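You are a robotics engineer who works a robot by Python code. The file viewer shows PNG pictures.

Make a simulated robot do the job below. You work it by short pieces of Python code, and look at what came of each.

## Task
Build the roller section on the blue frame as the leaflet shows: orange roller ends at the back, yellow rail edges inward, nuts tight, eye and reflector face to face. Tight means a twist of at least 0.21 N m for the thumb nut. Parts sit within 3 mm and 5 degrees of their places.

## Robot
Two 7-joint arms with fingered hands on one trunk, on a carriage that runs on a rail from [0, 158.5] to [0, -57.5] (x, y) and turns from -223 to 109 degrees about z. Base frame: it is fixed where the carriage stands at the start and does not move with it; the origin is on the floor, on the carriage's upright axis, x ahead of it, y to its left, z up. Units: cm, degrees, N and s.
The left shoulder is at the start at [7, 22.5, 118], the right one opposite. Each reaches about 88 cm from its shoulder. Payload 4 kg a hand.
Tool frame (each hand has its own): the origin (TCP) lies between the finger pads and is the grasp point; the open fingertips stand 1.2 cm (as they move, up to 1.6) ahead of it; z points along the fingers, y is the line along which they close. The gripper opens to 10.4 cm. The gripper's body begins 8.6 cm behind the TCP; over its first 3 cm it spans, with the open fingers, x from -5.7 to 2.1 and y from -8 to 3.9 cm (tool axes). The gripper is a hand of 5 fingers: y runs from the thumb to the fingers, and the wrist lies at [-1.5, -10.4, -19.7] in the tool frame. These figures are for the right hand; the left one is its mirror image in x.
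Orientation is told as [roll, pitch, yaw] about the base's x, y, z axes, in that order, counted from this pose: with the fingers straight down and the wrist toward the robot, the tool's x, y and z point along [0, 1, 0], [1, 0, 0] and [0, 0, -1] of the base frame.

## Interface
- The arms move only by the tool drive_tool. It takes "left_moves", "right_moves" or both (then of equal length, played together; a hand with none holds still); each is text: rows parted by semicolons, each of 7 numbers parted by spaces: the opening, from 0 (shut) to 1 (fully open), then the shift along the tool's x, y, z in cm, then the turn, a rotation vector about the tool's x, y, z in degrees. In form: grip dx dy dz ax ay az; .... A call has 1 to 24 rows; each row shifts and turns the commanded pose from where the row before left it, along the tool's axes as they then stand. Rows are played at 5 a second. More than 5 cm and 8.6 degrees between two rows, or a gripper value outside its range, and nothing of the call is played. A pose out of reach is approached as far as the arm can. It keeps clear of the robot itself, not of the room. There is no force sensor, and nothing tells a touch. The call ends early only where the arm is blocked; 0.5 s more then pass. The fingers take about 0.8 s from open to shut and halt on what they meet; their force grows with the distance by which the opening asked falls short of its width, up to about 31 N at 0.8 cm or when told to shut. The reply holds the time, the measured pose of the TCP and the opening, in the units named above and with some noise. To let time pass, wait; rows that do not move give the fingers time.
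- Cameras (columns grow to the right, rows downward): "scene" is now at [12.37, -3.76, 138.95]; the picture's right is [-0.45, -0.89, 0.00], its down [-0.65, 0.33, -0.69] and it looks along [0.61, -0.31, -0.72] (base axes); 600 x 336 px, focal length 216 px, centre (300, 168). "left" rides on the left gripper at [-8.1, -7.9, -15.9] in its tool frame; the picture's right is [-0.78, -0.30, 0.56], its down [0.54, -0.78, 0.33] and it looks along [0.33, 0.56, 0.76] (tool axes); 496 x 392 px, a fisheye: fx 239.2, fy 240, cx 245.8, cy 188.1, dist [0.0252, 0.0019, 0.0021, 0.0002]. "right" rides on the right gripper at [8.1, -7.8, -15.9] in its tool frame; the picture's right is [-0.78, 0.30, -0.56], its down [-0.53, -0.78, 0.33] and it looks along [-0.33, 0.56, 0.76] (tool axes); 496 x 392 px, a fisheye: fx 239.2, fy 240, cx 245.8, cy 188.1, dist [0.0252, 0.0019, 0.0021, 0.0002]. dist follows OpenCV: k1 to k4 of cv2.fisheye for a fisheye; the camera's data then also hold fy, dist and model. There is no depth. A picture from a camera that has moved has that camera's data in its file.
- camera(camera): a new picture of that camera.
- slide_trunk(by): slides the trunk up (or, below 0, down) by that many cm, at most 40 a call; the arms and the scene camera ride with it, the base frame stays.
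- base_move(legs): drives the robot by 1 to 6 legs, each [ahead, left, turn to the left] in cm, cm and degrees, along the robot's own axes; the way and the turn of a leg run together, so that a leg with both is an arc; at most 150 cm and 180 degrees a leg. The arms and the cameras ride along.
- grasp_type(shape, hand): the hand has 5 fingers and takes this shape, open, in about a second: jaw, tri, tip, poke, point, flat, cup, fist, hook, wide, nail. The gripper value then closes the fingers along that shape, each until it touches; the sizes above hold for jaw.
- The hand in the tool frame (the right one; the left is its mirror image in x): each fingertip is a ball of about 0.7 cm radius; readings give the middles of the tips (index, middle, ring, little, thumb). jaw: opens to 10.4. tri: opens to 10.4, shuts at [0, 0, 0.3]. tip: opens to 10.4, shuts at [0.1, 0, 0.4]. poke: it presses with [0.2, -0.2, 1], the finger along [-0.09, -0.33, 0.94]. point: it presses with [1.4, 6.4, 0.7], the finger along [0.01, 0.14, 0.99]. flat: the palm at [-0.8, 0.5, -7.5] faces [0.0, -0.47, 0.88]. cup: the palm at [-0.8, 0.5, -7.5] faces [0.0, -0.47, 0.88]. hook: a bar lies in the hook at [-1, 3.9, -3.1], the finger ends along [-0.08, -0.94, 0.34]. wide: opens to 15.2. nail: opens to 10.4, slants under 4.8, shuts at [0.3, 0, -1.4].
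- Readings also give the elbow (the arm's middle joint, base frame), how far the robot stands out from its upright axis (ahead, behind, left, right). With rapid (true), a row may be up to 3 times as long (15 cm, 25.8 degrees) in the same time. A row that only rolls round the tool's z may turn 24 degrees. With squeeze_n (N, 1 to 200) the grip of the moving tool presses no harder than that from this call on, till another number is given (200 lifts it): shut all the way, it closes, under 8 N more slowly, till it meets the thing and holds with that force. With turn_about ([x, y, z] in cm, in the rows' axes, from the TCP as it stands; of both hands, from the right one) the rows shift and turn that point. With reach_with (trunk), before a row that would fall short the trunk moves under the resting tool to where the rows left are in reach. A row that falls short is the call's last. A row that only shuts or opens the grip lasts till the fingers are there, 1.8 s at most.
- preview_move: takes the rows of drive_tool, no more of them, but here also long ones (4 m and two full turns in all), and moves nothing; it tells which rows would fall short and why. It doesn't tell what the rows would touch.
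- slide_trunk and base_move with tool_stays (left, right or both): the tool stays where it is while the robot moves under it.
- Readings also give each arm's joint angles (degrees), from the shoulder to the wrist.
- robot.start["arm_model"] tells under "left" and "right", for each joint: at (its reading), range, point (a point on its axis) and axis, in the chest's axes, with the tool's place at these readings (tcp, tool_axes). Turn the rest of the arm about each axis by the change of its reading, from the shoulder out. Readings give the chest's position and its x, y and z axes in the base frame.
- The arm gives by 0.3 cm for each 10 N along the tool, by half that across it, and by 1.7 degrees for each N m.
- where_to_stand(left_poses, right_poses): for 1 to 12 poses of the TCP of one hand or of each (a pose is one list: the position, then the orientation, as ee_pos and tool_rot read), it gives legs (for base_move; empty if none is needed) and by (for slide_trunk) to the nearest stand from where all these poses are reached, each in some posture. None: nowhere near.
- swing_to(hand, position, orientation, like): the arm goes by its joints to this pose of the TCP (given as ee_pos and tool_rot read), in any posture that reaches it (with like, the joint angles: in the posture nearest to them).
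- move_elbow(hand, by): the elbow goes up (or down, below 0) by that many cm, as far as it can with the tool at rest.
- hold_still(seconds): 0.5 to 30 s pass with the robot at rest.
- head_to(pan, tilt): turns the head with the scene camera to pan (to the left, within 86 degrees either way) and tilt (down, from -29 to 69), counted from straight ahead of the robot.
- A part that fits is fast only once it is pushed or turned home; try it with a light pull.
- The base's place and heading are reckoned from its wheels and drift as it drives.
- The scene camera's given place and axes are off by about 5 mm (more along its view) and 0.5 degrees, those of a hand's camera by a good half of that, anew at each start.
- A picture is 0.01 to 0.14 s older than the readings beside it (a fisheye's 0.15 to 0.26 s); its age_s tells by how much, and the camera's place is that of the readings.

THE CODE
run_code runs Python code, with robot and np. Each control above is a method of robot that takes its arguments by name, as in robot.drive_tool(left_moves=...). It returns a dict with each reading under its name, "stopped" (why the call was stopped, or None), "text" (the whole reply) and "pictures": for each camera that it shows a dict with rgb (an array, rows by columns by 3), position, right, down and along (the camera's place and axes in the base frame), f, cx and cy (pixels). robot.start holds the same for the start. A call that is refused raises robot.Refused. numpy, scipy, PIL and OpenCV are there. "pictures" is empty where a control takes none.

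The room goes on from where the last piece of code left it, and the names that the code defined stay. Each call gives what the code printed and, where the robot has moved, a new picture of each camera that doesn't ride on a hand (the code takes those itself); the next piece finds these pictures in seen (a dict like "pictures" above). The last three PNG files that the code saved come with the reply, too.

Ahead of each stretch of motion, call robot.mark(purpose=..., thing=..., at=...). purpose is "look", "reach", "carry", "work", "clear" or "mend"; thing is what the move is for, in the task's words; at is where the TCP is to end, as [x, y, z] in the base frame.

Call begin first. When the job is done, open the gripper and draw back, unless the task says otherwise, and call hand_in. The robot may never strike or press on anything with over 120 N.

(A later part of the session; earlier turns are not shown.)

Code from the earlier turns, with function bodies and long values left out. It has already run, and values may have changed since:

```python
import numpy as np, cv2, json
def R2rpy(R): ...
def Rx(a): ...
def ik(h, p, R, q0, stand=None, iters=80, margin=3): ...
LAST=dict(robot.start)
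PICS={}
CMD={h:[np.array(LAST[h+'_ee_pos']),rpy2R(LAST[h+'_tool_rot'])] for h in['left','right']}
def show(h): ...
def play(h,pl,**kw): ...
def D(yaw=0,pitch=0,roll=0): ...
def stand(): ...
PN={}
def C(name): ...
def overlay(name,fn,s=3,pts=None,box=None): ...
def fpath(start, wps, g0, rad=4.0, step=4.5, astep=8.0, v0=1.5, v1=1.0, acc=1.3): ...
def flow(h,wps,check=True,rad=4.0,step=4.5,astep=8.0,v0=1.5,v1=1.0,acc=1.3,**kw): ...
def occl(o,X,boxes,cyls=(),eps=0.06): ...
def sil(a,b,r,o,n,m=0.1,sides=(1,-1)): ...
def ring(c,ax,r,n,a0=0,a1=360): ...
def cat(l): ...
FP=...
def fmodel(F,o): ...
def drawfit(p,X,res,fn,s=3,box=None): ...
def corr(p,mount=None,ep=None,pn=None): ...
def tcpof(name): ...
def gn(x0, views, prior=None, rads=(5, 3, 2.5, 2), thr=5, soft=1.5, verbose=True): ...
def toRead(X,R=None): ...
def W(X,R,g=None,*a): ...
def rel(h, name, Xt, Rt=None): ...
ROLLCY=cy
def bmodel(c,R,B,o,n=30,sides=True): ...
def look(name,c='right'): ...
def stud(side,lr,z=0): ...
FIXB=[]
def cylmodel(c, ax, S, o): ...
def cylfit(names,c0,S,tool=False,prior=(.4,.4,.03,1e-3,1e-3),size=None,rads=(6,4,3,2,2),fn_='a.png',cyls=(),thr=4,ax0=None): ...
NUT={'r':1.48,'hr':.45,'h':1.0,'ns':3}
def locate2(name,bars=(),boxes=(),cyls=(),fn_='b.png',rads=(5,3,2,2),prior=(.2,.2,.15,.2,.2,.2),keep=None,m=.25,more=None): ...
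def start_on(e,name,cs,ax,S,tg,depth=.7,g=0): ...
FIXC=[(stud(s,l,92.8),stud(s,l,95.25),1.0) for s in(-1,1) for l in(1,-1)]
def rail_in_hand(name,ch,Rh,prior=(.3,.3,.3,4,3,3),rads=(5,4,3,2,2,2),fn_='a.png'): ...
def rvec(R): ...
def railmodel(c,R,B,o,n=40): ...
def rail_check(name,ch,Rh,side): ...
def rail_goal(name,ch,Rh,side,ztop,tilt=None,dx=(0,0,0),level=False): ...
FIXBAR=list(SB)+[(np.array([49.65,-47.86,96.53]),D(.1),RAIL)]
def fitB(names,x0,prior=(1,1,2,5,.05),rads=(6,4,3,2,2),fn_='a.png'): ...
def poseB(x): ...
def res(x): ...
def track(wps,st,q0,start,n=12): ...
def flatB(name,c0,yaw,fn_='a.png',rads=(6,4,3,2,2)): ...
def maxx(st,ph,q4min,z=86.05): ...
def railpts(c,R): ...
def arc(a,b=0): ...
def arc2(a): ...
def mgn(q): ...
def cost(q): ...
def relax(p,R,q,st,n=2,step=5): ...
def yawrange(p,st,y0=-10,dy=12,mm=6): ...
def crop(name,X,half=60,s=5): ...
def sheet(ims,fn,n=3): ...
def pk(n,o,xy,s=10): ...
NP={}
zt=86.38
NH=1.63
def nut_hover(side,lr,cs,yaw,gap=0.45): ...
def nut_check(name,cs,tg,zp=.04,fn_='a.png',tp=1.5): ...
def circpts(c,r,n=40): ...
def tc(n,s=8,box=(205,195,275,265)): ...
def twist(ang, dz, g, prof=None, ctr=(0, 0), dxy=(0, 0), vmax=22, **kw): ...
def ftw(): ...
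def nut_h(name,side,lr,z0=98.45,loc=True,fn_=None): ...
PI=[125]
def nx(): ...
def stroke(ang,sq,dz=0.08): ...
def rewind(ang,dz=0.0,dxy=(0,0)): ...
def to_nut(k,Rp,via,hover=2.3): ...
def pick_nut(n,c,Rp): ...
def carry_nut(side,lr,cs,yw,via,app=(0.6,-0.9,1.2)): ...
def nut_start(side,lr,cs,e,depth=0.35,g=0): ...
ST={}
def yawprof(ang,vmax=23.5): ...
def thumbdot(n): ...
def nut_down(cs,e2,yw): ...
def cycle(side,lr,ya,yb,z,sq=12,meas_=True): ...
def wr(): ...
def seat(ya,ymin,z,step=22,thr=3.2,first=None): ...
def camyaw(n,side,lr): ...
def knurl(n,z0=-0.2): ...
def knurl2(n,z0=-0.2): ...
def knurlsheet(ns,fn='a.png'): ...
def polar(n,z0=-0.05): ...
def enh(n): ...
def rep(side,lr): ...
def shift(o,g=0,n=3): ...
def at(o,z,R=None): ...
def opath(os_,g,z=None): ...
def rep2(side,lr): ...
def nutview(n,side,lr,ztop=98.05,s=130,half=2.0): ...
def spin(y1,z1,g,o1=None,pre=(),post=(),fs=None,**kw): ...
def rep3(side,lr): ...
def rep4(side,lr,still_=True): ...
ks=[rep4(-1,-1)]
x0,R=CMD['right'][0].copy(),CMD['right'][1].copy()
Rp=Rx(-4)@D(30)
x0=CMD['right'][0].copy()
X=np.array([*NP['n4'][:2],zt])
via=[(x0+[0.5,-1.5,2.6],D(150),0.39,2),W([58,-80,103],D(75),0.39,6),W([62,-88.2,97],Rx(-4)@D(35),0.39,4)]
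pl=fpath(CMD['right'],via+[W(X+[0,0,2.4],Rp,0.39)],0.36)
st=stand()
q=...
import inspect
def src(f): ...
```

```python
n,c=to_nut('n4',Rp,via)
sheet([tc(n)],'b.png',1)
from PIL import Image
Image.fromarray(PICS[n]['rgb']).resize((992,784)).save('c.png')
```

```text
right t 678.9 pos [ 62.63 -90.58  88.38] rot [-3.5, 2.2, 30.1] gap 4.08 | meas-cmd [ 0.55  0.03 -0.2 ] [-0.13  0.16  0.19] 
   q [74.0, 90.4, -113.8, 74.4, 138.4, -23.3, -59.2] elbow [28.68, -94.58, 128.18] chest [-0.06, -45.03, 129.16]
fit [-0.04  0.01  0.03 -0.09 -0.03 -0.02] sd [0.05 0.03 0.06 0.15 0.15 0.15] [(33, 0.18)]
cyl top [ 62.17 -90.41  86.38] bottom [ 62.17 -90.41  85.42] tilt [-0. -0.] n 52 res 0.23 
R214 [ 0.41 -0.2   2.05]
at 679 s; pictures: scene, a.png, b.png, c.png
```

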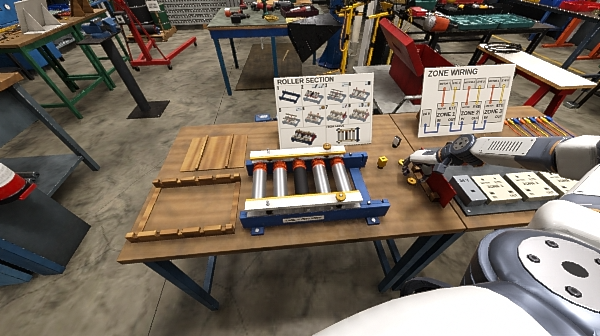

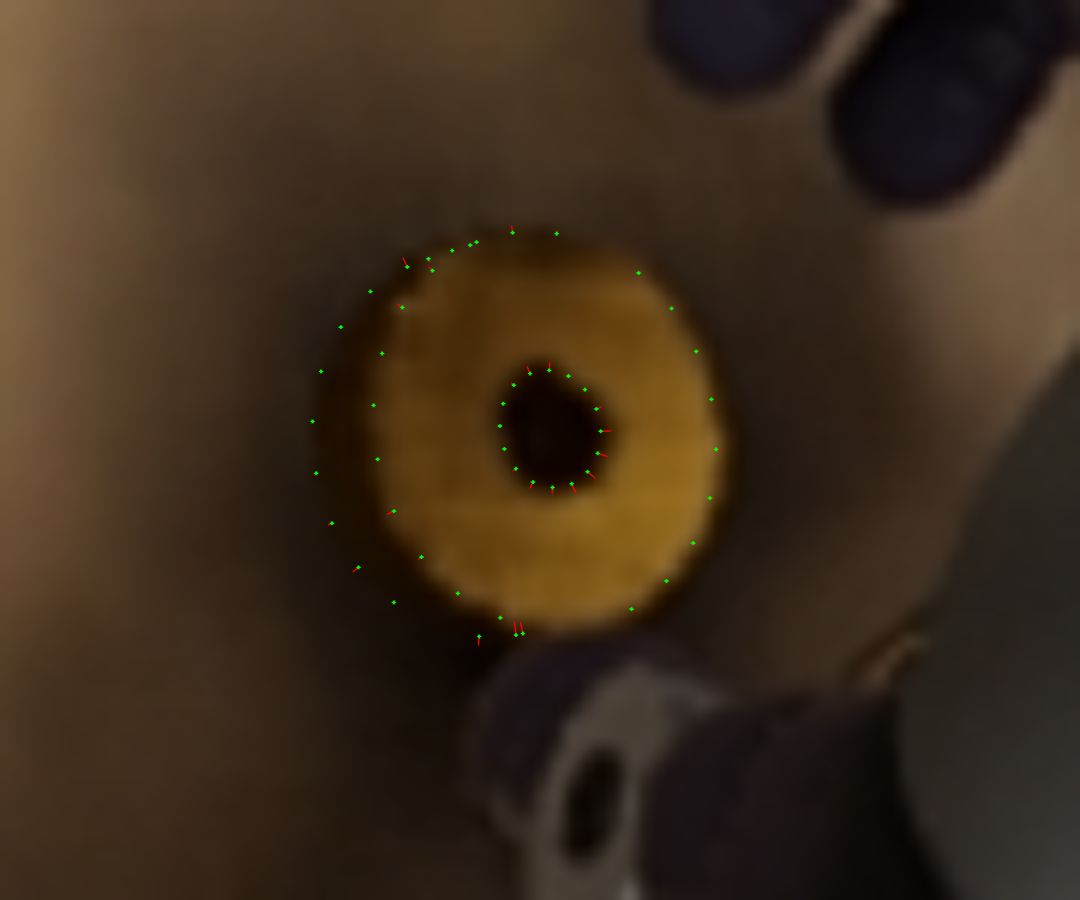

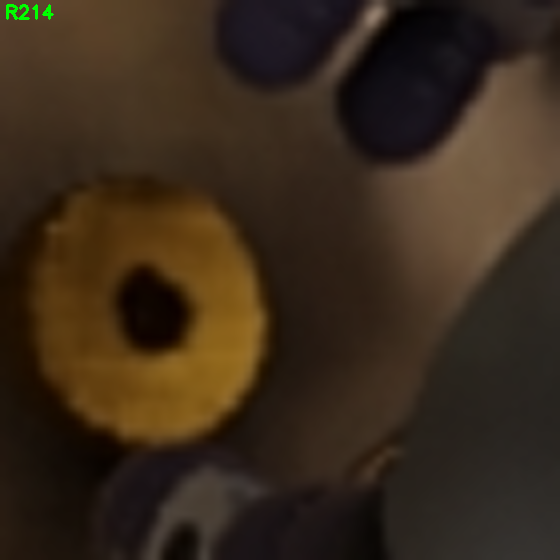

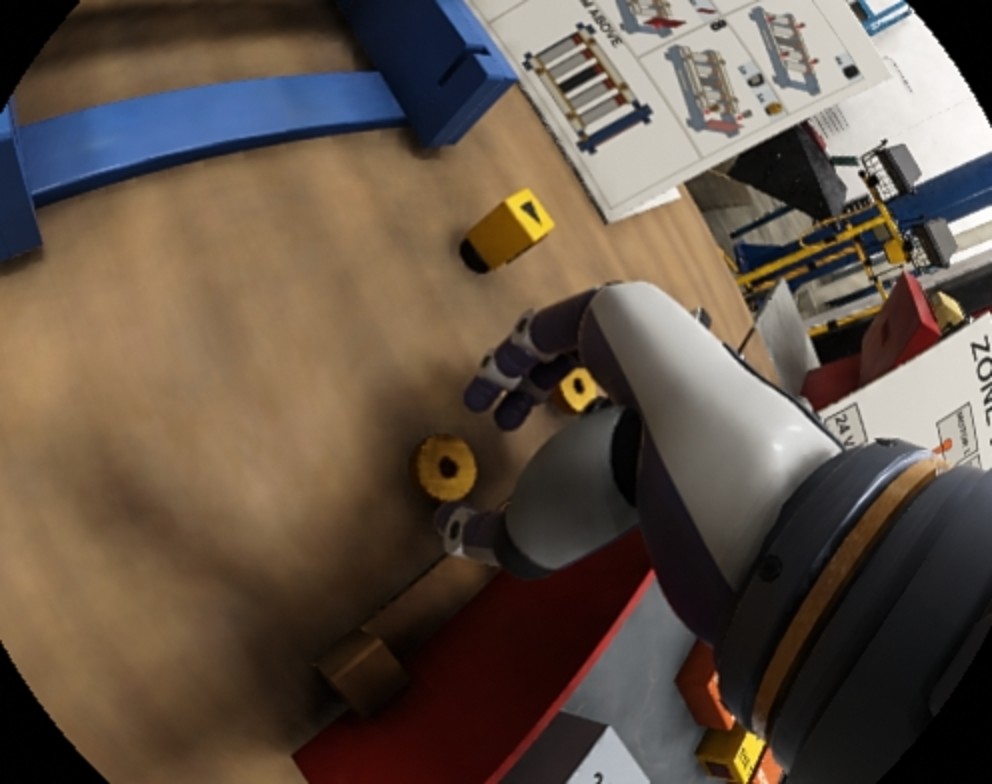

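```python
zin=pick_nut(n,c,Rp); print(zin)
n2='R%d'%PI[0]
ax0=Rp.T@np.array([0,0,-1.])
t,R=tcpof(n2)
cs,ax=cylfit(n2,[0.03,0.06,zin],NUT,tool=True,prior=(.3,.3,.05,1.5,1.5),rads=(4,3,2,2),fn_='a.png',ax0=R.T@np.array([0,0,-1.]))
print(ax0,ax, LAST['right_fingertips'])
sheet([tc(n2)],'b.png',1)
```

```text
right t 681.6 pos [ 62.14 -90.73  86.24] rot [-3.4, 1.4, 30.1] gap 2.62 | meas-cmd [ 0.52 -0.17 -0.18] [ 0.17 -0.33  0.37] 
   q [70.8, 88.6, -115.5, 72.8, 151.0, -20.5, -70.3] elbow [29.56, -93.8, 127.3] chest [-0.04, -45.03, 129.16]
(array([ 0.05, -0.  ]), np.float64(2.1))
fit [-0.07  0.12  0.05 -0.08 -0.05  0.01] sd [0.04 0.03 0.06 0.15 0.14 0.15] [(31, 0.15)]
[ 62.03 -90.51  86.32]
-0.06021873037312275
cyl top [ 0.04  0.06 -0.08] bottom [0.06 0.07 0.88] tilt [ 0.9 -2.1] n 53 res 0.25 
[0.06041088 0.03487824 0.99756405] [0.0244684  0.01019768 0.99964859] [[0.82, 1.95, 0.47], [-0.93, 1.85, 0.42], [-2.59, -0.66, -6.01], [-3.46, -0.71, -6.49], [0.03, -2.1, 0.31]]
at 682 s; pictures: scene, a.png, b.png
```

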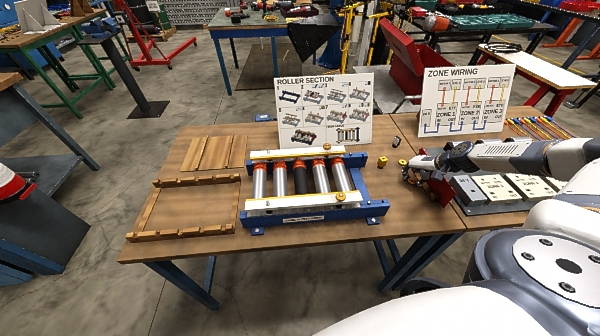

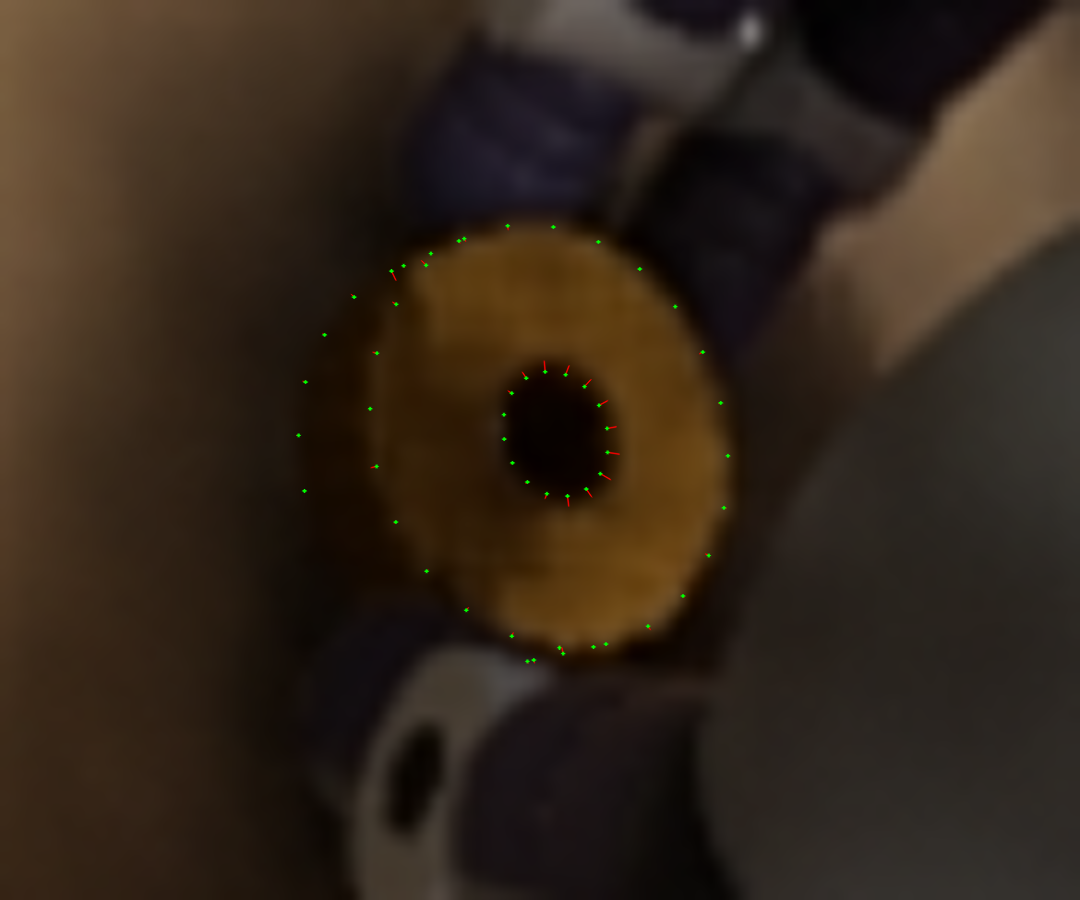

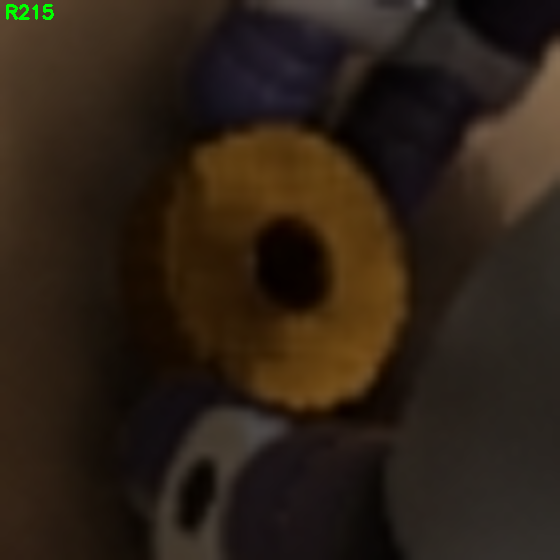

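```python
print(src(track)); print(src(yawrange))
side,lr=-1,1
x0,R0_=CMD['right'][0].copy(),CMD['right'][1].copy()
lean=D(30).T@Rx(-2.2)@D(30)
yw=170
Rh=D(yw)@lean
axn=Rh.T@np.array([0,0,-1.])
cs=np.array([0.04,0.06,-0.07])
Xh=stud(side,lr,FP['sz']+0.55+NH)-Rh@cs
wps=[(x0+[0,0.1,2],R0_,0,1),W([61.5,-87,97],Rx(-4)@D(35),0,4),W([59,-78,103],D(65)@lean,0,6),W([50.6,-42,103],D(yw-5)@lean,0,3),W(Xh+[0.2,-0.9,1.2],Rh,0,1),W(Xh,Rh,0)]
print(Xh,axn)
print(track(wps,stand(),LAST['right_joint angles'],CMD['right']))
```

```text
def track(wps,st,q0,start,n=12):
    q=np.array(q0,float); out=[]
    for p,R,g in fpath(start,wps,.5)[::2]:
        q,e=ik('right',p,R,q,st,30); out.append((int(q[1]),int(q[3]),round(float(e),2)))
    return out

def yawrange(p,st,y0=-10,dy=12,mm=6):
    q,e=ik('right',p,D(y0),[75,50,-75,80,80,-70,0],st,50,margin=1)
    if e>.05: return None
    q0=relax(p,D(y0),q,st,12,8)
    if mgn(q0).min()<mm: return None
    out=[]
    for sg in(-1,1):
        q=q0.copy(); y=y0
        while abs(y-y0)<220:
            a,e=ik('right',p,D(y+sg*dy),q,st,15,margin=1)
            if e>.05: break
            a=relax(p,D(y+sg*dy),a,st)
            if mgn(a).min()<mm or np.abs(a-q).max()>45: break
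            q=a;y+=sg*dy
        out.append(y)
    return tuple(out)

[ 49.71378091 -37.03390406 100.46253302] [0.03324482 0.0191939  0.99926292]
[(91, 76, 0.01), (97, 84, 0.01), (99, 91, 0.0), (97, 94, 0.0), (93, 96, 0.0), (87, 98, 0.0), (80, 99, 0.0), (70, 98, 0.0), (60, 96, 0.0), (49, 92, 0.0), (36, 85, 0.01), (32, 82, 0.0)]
at 682 s; pictures: none, as the robot has not moved
```

```python
robot.mark(purpose='carry',thing='thumb nut',at=[float(v) for v in Xh.round(1)])
flow('right',wps,v0=0.8,v1=0.5)
n=nx(); look(n); show('right'); print(LAST["right joints allow a turn about the tool's z of"])
def nut_check2(name,cs,tg,ax0,zp=.04,fn_='a.png',tp=1.5):
    cs,ax=cylfit(name,cs,NUT,tool=True,prior=(.2,.2,zp,tp,tp),rads=(4,3,2,2),fn_=fn_,ax0=ax0)
    t,R=tcpof(name); oc=[(t+R@cs,t+R@(cs+ax*NH),NUT['r'])]
    locate2(name,FIXBAR,FIXB,FIXC+oc); t,R=tcpof(name)
    bot=t+R@(cs+ax*NH); e=bot-tg
    print('PN',PN[name].round(2),'bottom-target',e.round(2),'tool',R2rpy(R).round(1),'ax tool',ax.round(3),'ax world',(R@ax).round(3)); return cs,e,ax
cs,e,ax=nut_check2(n,cs,stud(side,lr,FP['sz']),axn)
sheet([tc(n)],'b.png',1)
```

```text
right t 687.5 pos [ 49.88 -37.14 100.38] rot [-2.0, 1.1, 170.1] gap 2.48 | meas-cmd [ 0.11 -0.08 -0.08] [ 0.09 -0.02  0.15] 
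   q [84.0, 32.2, -96.1, 82.1, 122.2, -84.9, -103.1] elbow [48.58, -67.72, 125.75] chest [-0.04, -45.04, 129.17]
[240.0, -90.0]
cyl top [-0.02 -0.02 -0.06] bottom [0.03 0.03 0.89] tilt [-1.4  1.2] n 54 res 0.37 
fit [-0.13 -0.   -0.43  0.13 -0.09  0.02] sd [0.03 0.2  0.08 0.18 0.1  0.09] [(34, 0.16)]
PN [-0.13 -0.   -0.43  0.13 -0.09  0.02] bottom-target [ 0.1   0.02 -0.02] tool [ -2.1   1.2 170.2] ax tool [0.054 0.044 0.998] ax world [-0.025 -0.014 -1.   ]
at 687 s; pictures: scene, a.png, b.png
```

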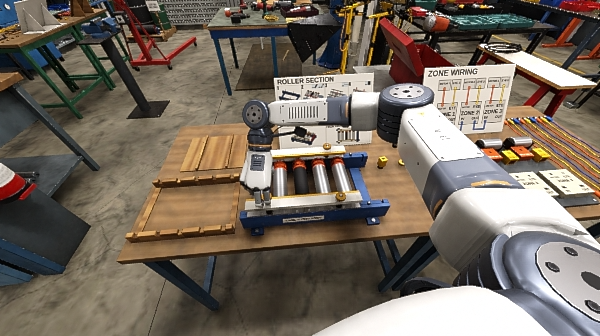

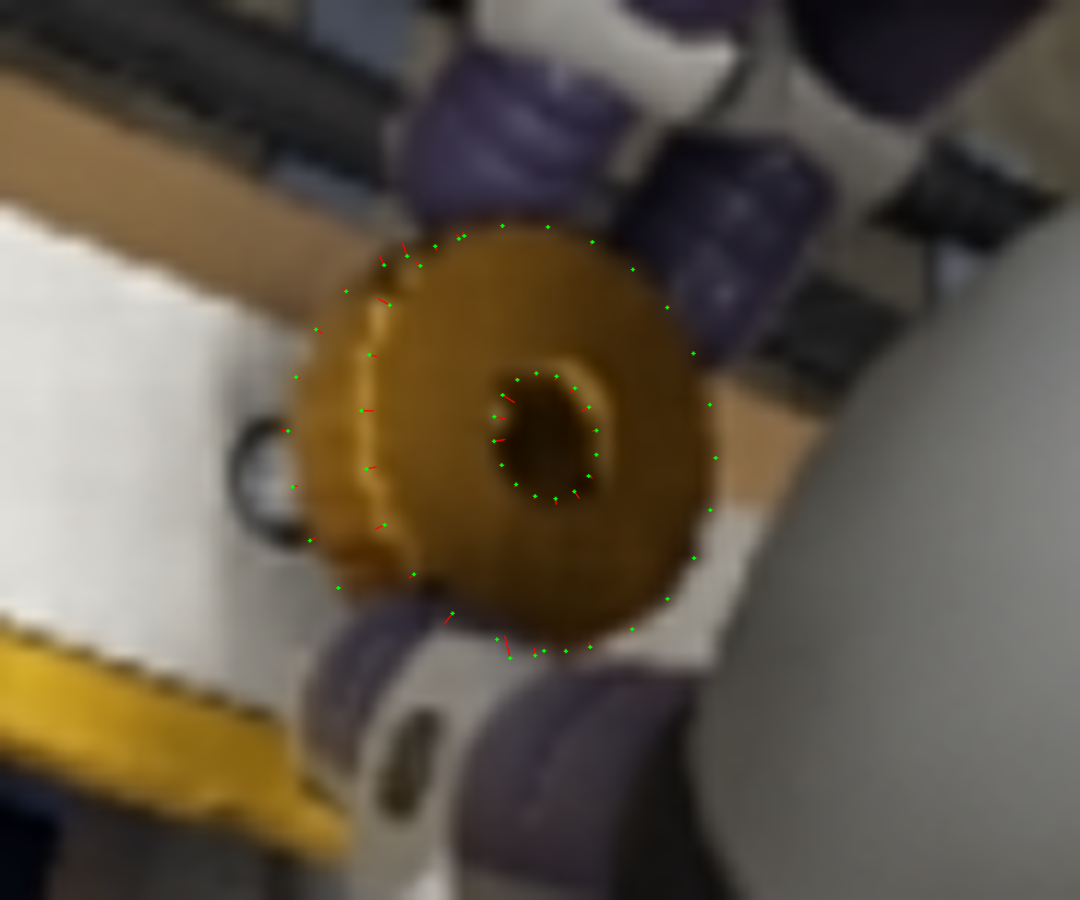

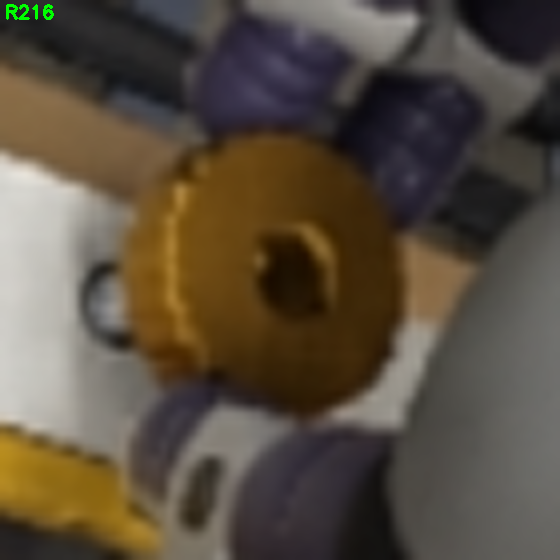

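```python
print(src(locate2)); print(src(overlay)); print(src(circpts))
print(FIXBAR); print(FIXB); print(FIXC)
t,R=tcpof(n)
locate2(n,FIXBAR,FIXB,FIXC+[(t+R@cs,t+R@(cs+ax*NH),NUT['r'])],fn_='a.png')
Image.fromarray(PICS[n]['rgb']).resize((1488,1176),Image.LANCZOS).save('c.png')
for k in ['R%d'%i for i in range(150,217)]:
    if k in PN: print(k,PN[k].round(2))
```

```text
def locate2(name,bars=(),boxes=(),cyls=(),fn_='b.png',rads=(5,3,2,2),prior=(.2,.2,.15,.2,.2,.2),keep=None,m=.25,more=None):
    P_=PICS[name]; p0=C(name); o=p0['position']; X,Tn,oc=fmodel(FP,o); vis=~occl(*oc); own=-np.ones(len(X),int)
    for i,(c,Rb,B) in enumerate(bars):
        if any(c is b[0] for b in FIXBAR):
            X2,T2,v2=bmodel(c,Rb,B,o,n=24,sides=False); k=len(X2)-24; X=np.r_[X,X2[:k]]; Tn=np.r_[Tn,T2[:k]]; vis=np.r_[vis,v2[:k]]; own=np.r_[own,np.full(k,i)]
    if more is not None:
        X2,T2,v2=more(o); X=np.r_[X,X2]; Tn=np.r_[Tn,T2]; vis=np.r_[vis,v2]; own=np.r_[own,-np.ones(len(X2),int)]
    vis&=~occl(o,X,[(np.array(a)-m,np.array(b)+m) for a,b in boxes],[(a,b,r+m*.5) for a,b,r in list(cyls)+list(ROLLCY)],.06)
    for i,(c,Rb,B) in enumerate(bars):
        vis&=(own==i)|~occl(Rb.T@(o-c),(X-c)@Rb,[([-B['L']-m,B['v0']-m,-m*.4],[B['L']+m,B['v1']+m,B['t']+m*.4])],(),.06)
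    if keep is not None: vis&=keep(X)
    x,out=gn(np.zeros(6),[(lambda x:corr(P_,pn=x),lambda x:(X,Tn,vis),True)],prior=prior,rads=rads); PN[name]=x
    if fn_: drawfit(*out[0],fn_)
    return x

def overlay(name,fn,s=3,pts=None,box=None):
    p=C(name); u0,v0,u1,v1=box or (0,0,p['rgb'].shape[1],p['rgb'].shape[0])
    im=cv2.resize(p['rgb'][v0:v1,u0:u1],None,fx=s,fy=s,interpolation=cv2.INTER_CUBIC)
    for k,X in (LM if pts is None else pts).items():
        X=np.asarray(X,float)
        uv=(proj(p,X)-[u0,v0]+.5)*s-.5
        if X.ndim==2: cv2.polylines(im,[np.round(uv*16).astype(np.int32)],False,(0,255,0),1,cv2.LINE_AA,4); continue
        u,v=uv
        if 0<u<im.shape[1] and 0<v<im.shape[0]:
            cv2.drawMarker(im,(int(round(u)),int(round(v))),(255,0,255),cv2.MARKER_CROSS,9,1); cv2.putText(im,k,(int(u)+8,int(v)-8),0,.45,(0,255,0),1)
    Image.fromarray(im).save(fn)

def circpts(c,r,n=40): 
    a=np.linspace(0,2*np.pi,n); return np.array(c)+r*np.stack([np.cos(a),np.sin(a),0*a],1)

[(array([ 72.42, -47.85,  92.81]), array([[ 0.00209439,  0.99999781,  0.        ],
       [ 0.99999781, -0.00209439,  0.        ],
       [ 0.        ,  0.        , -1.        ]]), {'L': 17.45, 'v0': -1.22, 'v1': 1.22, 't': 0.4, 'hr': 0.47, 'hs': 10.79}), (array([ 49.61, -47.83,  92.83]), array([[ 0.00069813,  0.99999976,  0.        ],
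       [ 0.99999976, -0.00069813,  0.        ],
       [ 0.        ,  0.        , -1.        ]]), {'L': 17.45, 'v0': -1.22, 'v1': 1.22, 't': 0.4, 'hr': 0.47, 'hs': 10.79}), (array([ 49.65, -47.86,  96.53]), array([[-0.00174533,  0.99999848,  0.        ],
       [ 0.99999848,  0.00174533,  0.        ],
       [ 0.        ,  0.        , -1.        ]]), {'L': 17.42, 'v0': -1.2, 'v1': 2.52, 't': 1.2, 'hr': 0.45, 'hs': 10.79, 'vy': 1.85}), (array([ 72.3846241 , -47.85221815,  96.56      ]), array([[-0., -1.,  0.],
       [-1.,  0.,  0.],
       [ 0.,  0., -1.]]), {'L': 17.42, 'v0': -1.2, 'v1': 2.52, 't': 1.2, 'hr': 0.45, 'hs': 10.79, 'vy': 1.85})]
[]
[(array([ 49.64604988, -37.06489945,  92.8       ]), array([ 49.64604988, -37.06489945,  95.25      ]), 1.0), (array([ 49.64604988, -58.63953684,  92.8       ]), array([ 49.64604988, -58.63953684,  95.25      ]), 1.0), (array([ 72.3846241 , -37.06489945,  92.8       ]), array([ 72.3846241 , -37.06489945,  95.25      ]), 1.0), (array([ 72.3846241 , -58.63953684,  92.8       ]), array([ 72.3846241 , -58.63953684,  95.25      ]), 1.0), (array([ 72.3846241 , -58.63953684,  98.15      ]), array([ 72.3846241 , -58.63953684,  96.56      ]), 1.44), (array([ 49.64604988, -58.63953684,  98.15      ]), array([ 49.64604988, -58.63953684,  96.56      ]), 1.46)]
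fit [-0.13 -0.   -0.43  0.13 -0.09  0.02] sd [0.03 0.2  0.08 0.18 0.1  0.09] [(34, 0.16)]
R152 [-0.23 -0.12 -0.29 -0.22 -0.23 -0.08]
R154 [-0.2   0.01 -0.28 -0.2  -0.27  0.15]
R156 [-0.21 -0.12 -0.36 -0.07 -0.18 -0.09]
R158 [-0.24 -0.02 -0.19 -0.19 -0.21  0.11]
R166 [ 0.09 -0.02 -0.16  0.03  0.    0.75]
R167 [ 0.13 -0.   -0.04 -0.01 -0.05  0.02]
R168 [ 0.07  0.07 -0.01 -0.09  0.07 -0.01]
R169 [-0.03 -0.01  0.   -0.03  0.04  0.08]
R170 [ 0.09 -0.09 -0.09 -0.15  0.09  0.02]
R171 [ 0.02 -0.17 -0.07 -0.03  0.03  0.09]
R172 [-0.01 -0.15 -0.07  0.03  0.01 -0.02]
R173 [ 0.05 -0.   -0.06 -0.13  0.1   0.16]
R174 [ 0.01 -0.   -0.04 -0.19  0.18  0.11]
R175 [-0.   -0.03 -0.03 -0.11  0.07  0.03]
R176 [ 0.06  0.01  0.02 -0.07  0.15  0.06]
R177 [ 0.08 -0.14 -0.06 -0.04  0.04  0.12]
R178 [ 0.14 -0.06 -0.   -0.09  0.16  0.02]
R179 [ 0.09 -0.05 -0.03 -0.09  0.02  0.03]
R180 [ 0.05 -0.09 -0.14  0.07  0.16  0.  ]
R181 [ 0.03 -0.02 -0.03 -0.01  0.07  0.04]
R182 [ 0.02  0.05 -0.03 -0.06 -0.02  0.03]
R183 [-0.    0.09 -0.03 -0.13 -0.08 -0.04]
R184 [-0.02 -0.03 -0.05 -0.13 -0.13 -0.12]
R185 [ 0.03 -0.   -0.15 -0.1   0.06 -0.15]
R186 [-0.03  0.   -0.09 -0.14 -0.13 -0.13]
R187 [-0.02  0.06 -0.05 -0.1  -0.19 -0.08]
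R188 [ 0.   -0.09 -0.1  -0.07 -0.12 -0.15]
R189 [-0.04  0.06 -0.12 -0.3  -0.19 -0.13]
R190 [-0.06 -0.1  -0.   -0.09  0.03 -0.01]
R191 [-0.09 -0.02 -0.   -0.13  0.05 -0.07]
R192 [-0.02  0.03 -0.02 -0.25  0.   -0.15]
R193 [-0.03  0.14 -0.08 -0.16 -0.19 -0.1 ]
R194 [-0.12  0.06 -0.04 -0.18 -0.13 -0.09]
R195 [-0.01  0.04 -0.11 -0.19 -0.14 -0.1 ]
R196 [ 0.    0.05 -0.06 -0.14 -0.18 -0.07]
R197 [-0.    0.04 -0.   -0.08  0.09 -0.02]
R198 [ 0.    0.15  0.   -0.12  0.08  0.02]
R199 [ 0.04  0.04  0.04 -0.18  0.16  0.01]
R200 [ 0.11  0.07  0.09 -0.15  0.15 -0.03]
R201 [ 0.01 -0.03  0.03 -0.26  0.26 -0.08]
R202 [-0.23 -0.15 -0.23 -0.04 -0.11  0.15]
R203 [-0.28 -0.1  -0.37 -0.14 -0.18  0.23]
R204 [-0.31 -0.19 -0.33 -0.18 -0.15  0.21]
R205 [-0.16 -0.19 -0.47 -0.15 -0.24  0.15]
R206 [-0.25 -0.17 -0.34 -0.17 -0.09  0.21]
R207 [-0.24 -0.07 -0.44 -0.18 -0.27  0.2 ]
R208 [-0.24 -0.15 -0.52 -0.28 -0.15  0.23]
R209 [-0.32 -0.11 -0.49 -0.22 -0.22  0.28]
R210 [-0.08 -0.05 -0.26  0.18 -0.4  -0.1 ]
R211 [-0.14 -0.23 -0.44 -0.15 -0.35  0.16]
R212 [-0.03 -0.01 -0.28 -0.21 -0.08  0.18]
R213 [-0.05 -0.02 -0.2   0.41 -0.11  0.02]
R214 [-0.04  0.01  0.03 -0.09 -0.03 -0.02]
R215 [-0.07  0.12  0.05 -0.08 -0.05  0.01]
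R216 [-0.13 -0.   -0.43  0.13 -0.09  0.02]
at 687 s; pictures: a.png, c.png
```

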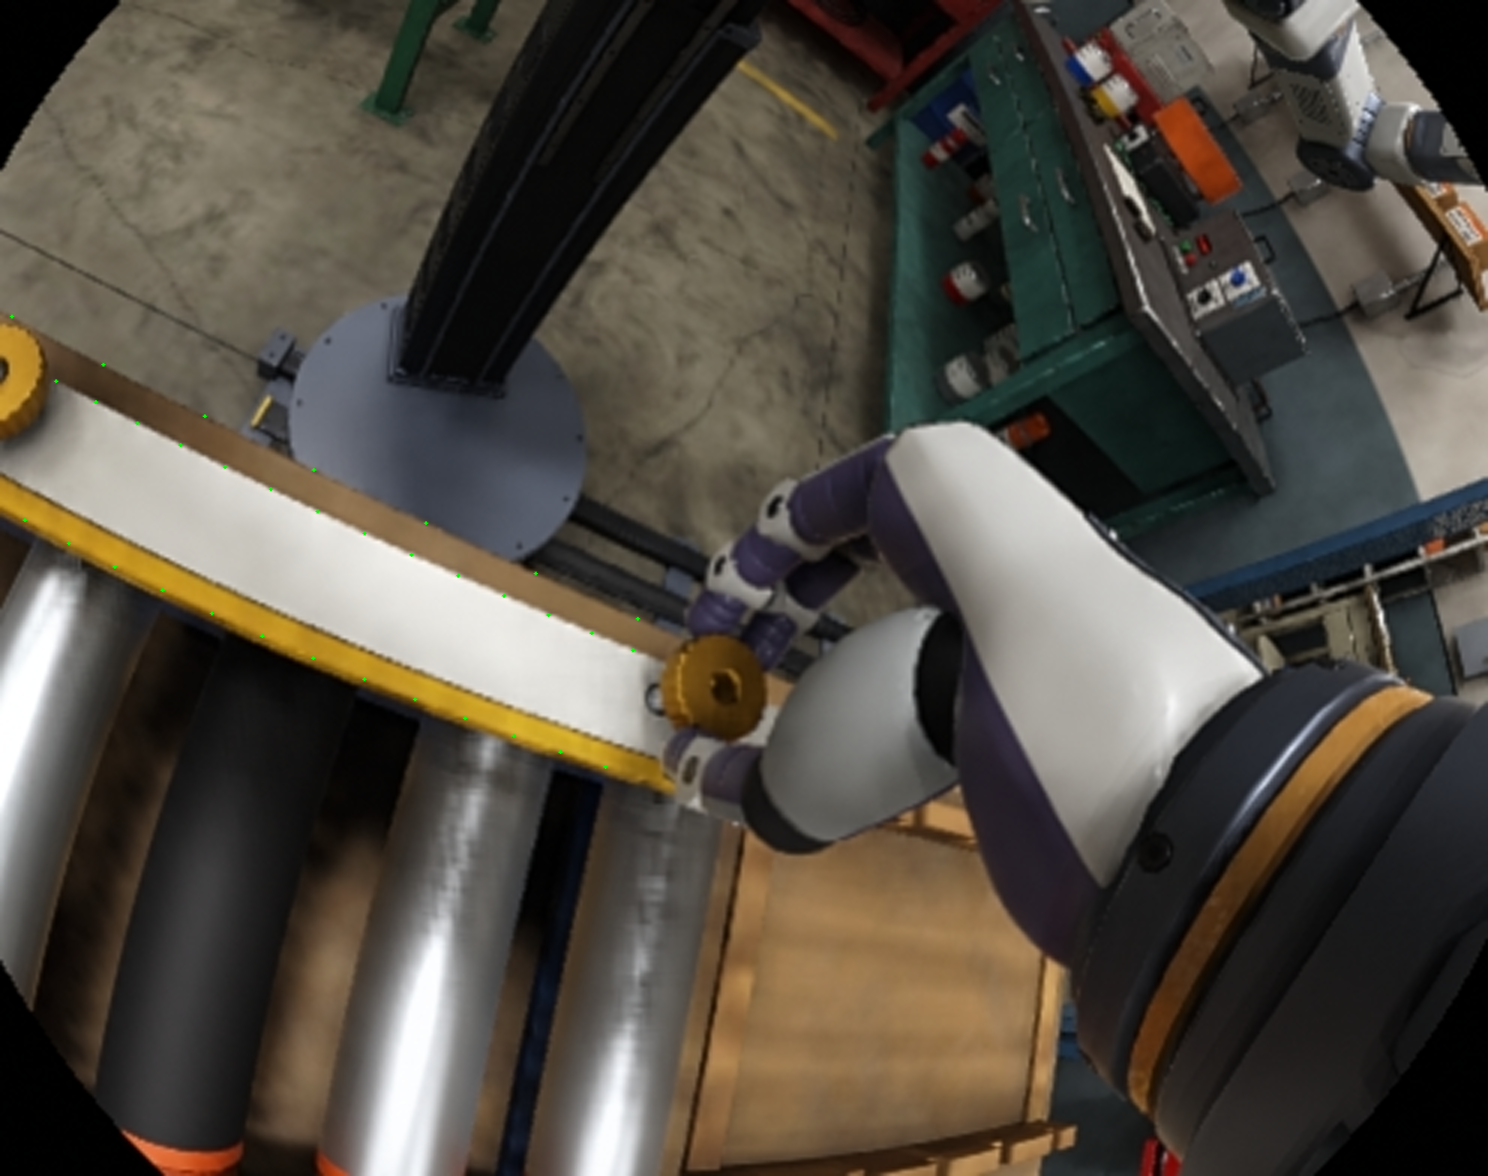

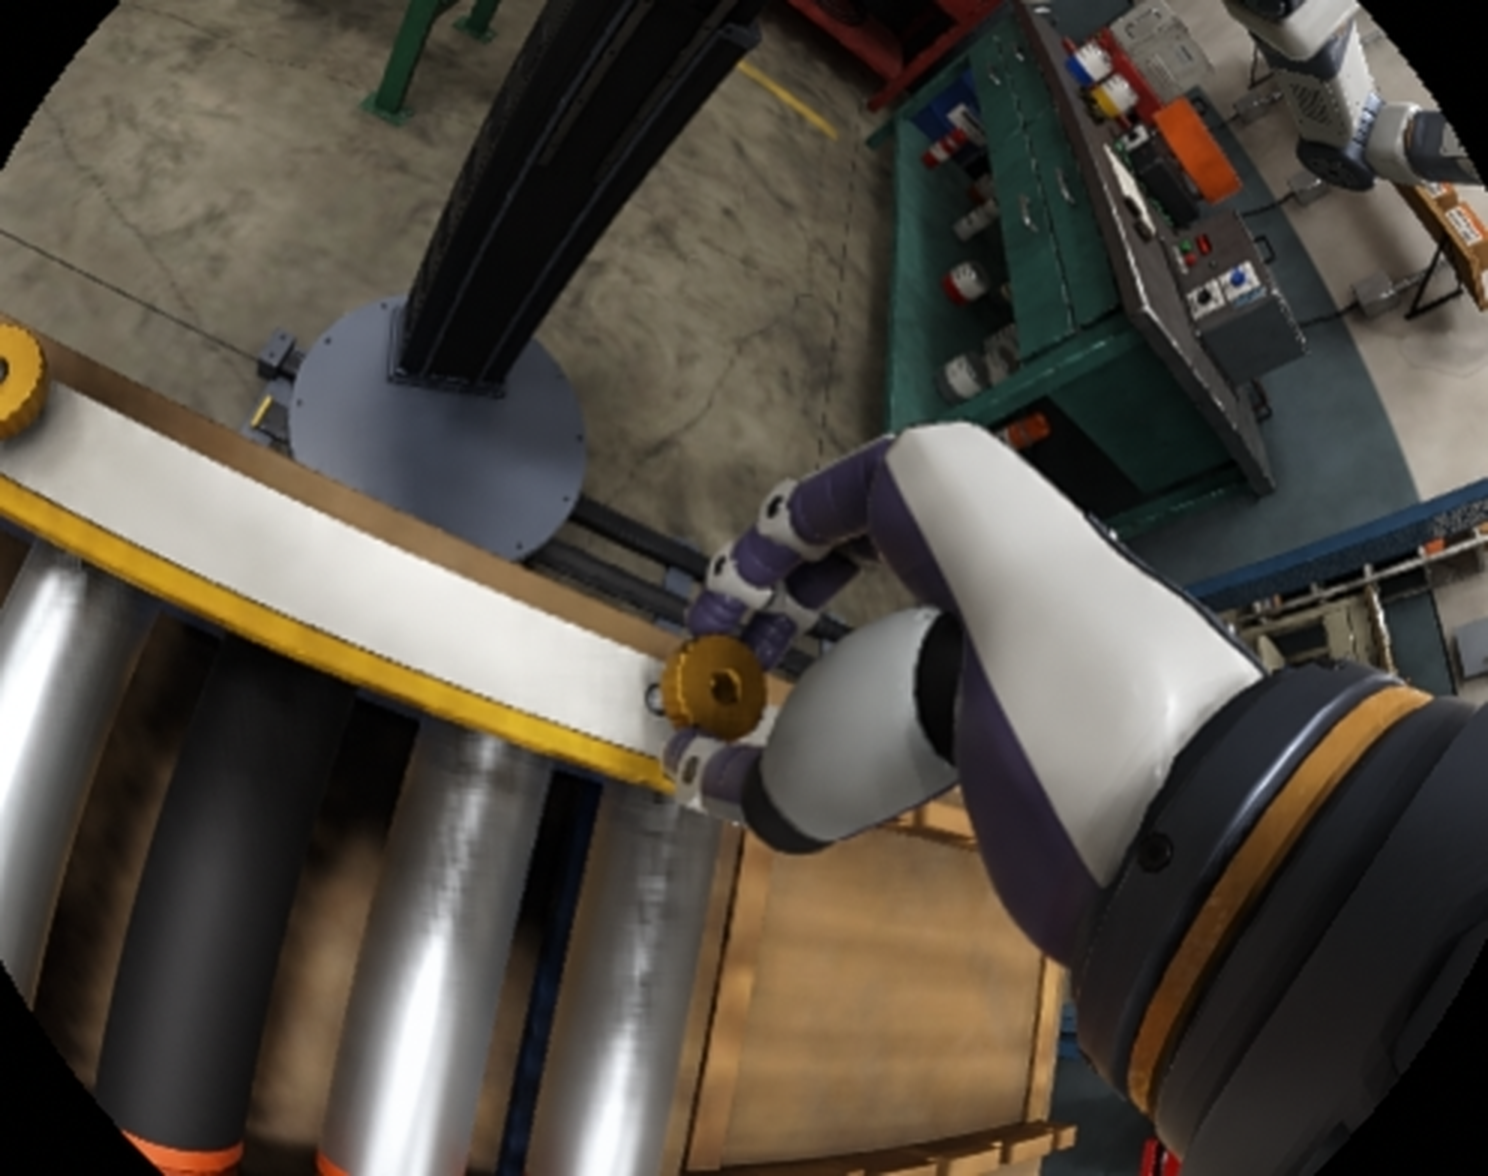

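```python
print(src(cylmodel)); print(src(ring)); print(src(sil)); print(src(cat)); print(ROLLCY)
overlay(n,'a.png',12,{'hole':circpts(stud(-1,1,96.55),0.46),'tip':circpts(stud(-1,1,98.55),0.4),'hub':circpts(t+R@(cs+ax*NH),0.7)},(195,200,275,265))
overlay(n,'b.png',12,{'nut':circpts(stud(-1,-1,98.13),1.46),'nb':circpts(stud(-1,-1,97.17),1.46),'tip':circpts(stud(-1,-1,98.55),0.4)},(0,95,60,160))
```

```text
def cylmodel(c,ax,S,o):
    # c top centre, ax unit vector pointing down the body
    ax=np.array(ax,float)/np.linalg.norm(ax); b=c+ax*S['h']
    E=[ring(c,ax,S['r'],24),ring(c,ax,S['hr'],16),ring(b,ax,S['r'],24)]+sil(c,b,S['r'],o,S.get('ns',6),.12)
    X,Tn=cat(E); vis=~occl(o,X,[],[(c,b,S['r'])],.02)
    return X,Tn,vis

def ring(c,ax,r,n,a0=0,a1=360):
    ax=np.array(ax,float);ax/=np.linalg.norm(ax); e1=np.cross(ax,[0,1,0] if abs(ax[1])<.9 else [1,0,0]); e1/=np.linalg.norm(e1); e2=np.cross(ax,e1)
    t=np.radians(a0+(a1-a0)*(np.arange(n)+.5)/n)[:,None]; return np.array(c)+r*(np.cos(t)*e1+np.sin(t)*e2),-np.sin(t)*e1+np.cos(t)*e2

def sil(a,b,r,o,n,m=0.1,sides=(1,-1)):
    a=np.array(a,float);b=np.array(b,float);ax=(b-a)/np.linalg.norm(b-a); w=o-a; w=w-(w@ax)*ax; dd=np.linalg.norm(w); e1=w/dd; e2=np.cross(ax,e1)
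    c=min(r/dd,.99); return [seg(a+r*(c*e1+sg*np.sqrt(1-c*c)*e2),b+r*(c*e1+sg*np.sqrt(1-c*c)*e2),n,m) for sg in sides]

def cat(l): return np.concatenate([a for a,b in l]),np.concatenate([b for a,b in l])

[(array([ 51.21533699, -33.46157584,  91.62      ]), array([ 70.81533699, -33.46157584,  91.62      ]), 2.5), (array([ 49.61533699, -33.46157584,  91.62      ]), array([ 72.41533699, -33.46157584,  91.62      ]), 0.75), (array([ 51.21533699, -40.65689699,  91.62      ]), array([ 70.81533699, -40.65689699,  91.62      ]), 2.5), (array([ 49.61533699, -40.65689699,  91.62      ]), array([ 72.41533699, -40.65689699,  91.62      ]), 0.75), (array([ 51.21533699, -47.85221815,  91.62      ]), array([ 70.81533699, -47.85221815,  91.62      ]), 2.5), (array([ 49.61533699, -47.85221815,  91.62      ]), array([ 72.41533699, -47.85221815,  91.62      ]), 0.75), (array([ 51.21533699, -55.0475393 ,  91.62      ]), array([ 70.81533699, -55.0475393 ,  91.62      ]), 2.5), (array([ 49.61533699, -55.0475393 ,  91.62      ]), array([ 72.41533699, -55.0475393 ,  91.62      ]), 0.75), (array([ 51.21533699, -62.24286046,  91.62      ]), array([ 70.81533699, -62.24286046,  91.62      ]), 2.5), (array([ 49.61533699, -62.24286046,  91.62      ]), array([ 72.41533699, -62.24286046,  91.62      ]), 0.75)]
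at 687 s; pictures: a.png, b.png
```

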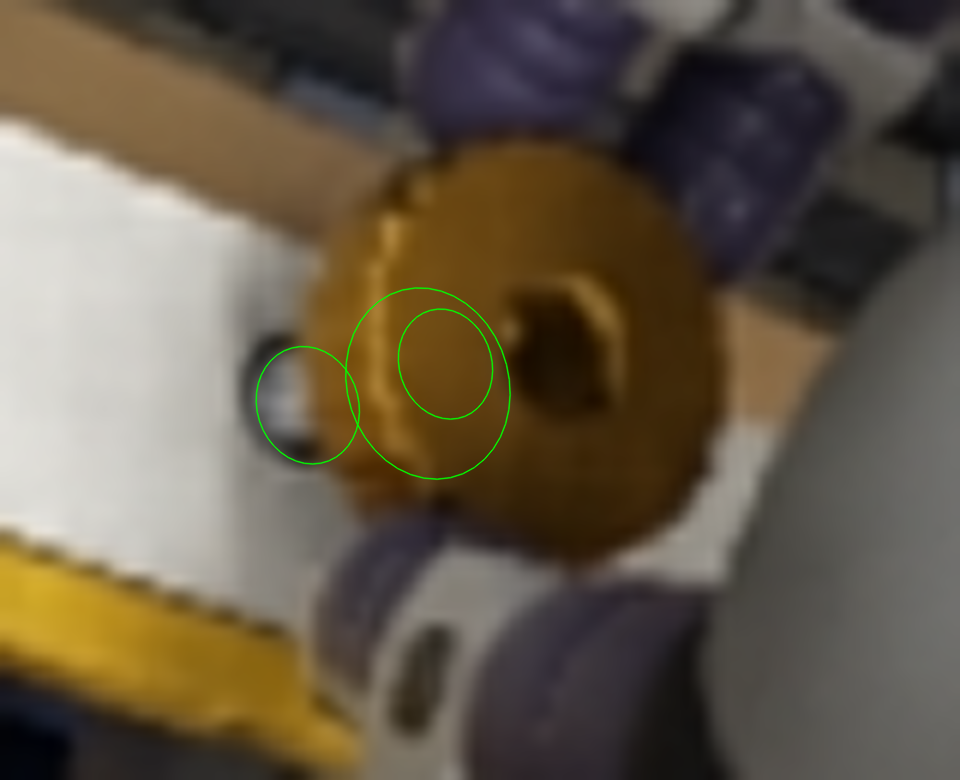

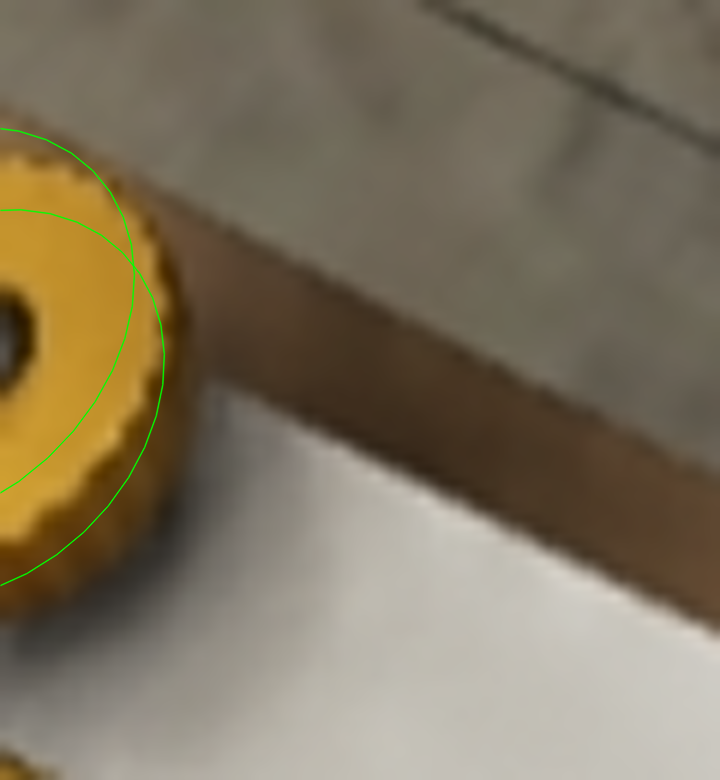

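```python
def more_FL(o,name=None):
    c=stud(-1,-1,98.13)
    X,Tn,v=cylmodel(c,[0,0,-1.],NUT,o)
    X2,T2=ring(stud(-1,1,96.55),[0,0,1.],0.46,16)
    return np.r_[X,X2],np.r_[Tn,T2],np.r_[v,np.ones(len(X2),bool)]
def fit_pose(name,extra,cyl_occ,bars=None,prior=(.2,.2,.25,.2,.2,.2),rads=(5,4,3,2,2),fn_='a.png',x0=None):
    # pose fit with fixed bars plus extra edges that are only hidden by cyl_occ and the fingers
    P_=PICS[name]; p0=C(name); o=p0['position']; X,Tn,oc=fmodel(FP,o); vis=~occl(*oc); own=-np.ones(len(X),int); m=.25
    bars=FIXBAR if bars is None else bars
    for i,(c,Rb,B) in enumerate(bars):
        X2,T2,v2=bmodel(c,Rb,B,o,n=24,sides=False); k=len(X2)-24; X=np.r_[X,X2[:k]]; Tn=np.r_[Tn,T2[:k]]; vis=np.r_[vis,v2[:k]]; own=np.r_[own,np.full(k,i)]
    vis&=~occl(o,X,[],[(a,b,r+m*.5) for a,b,r in list(FIXC)+list(cyl_occ)+list(ROLLCY)],.06)
    for i,(c,Rb,B) in enumerate(bars):
        vis&=(own==i)|~occl(Rb.T@(o-c),(X-c)@Rb,[([-B['L']-m,B['v0']-m,-m*.4],[B['L']+m,B['v1']+m,B['t']+m*.4])],(),.06)
    X2,T2,v2=extra(o); v2=v2&~occl(o,X2,[],[(a,b,r+.08) for a,b,r in cyl_occ],.02)
    X=np.r_[X,X2]; Tn=np.r_[Tn,T2]; vis=np.r_[vis,v2]
    x,out=gn(np.zeros(6) if x0 is None else x0,[(lambda x:corr(P_,pn=x),lambda x:(X,Tn,vis),True)],prior=prior,rads=rads); PN[name]=x
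    if fn_: drawfit(*out[0],fn_)
    return x
t,R=tcpof(n)
fit_pose(n,more_FL,[(t+R@cs,t+R@(cs+ax*0.96),NUT['r'])])
t,R=tcpof(n); print(t+R@(cs+ax*NH)-stud(side,lr,FP['sz']))
overlay(n,'b.png',12,{'hole':circpts(stud(-1,1,96.55),0.46),'tip':circpts(stud(-1,1,98.55),0.4),'hub':circpts(t+R@(cs+ax*NH),0.43)},(195,200,275,265))
overlay(n,'c.png',12,{'nut':circpts(stud(-1,-1,98.13),1.46),'nb':circpts(stud(-1,-1,97.17),1.46),'tip':circpts(stud(-1,-1,98.55),0.4)},(0,95,60,160))
```

```text
fit [-0.03 -0.03 -0.02  0.02 -0.37 -0.03] sd [0.02 0.03 0.04 0.18 0.09 0.08] [(59, 0.44)]
[ 0.21381327 -0.01639002  0.38773711]
at 687 s; pictures: a.png, b.png, c.png
```

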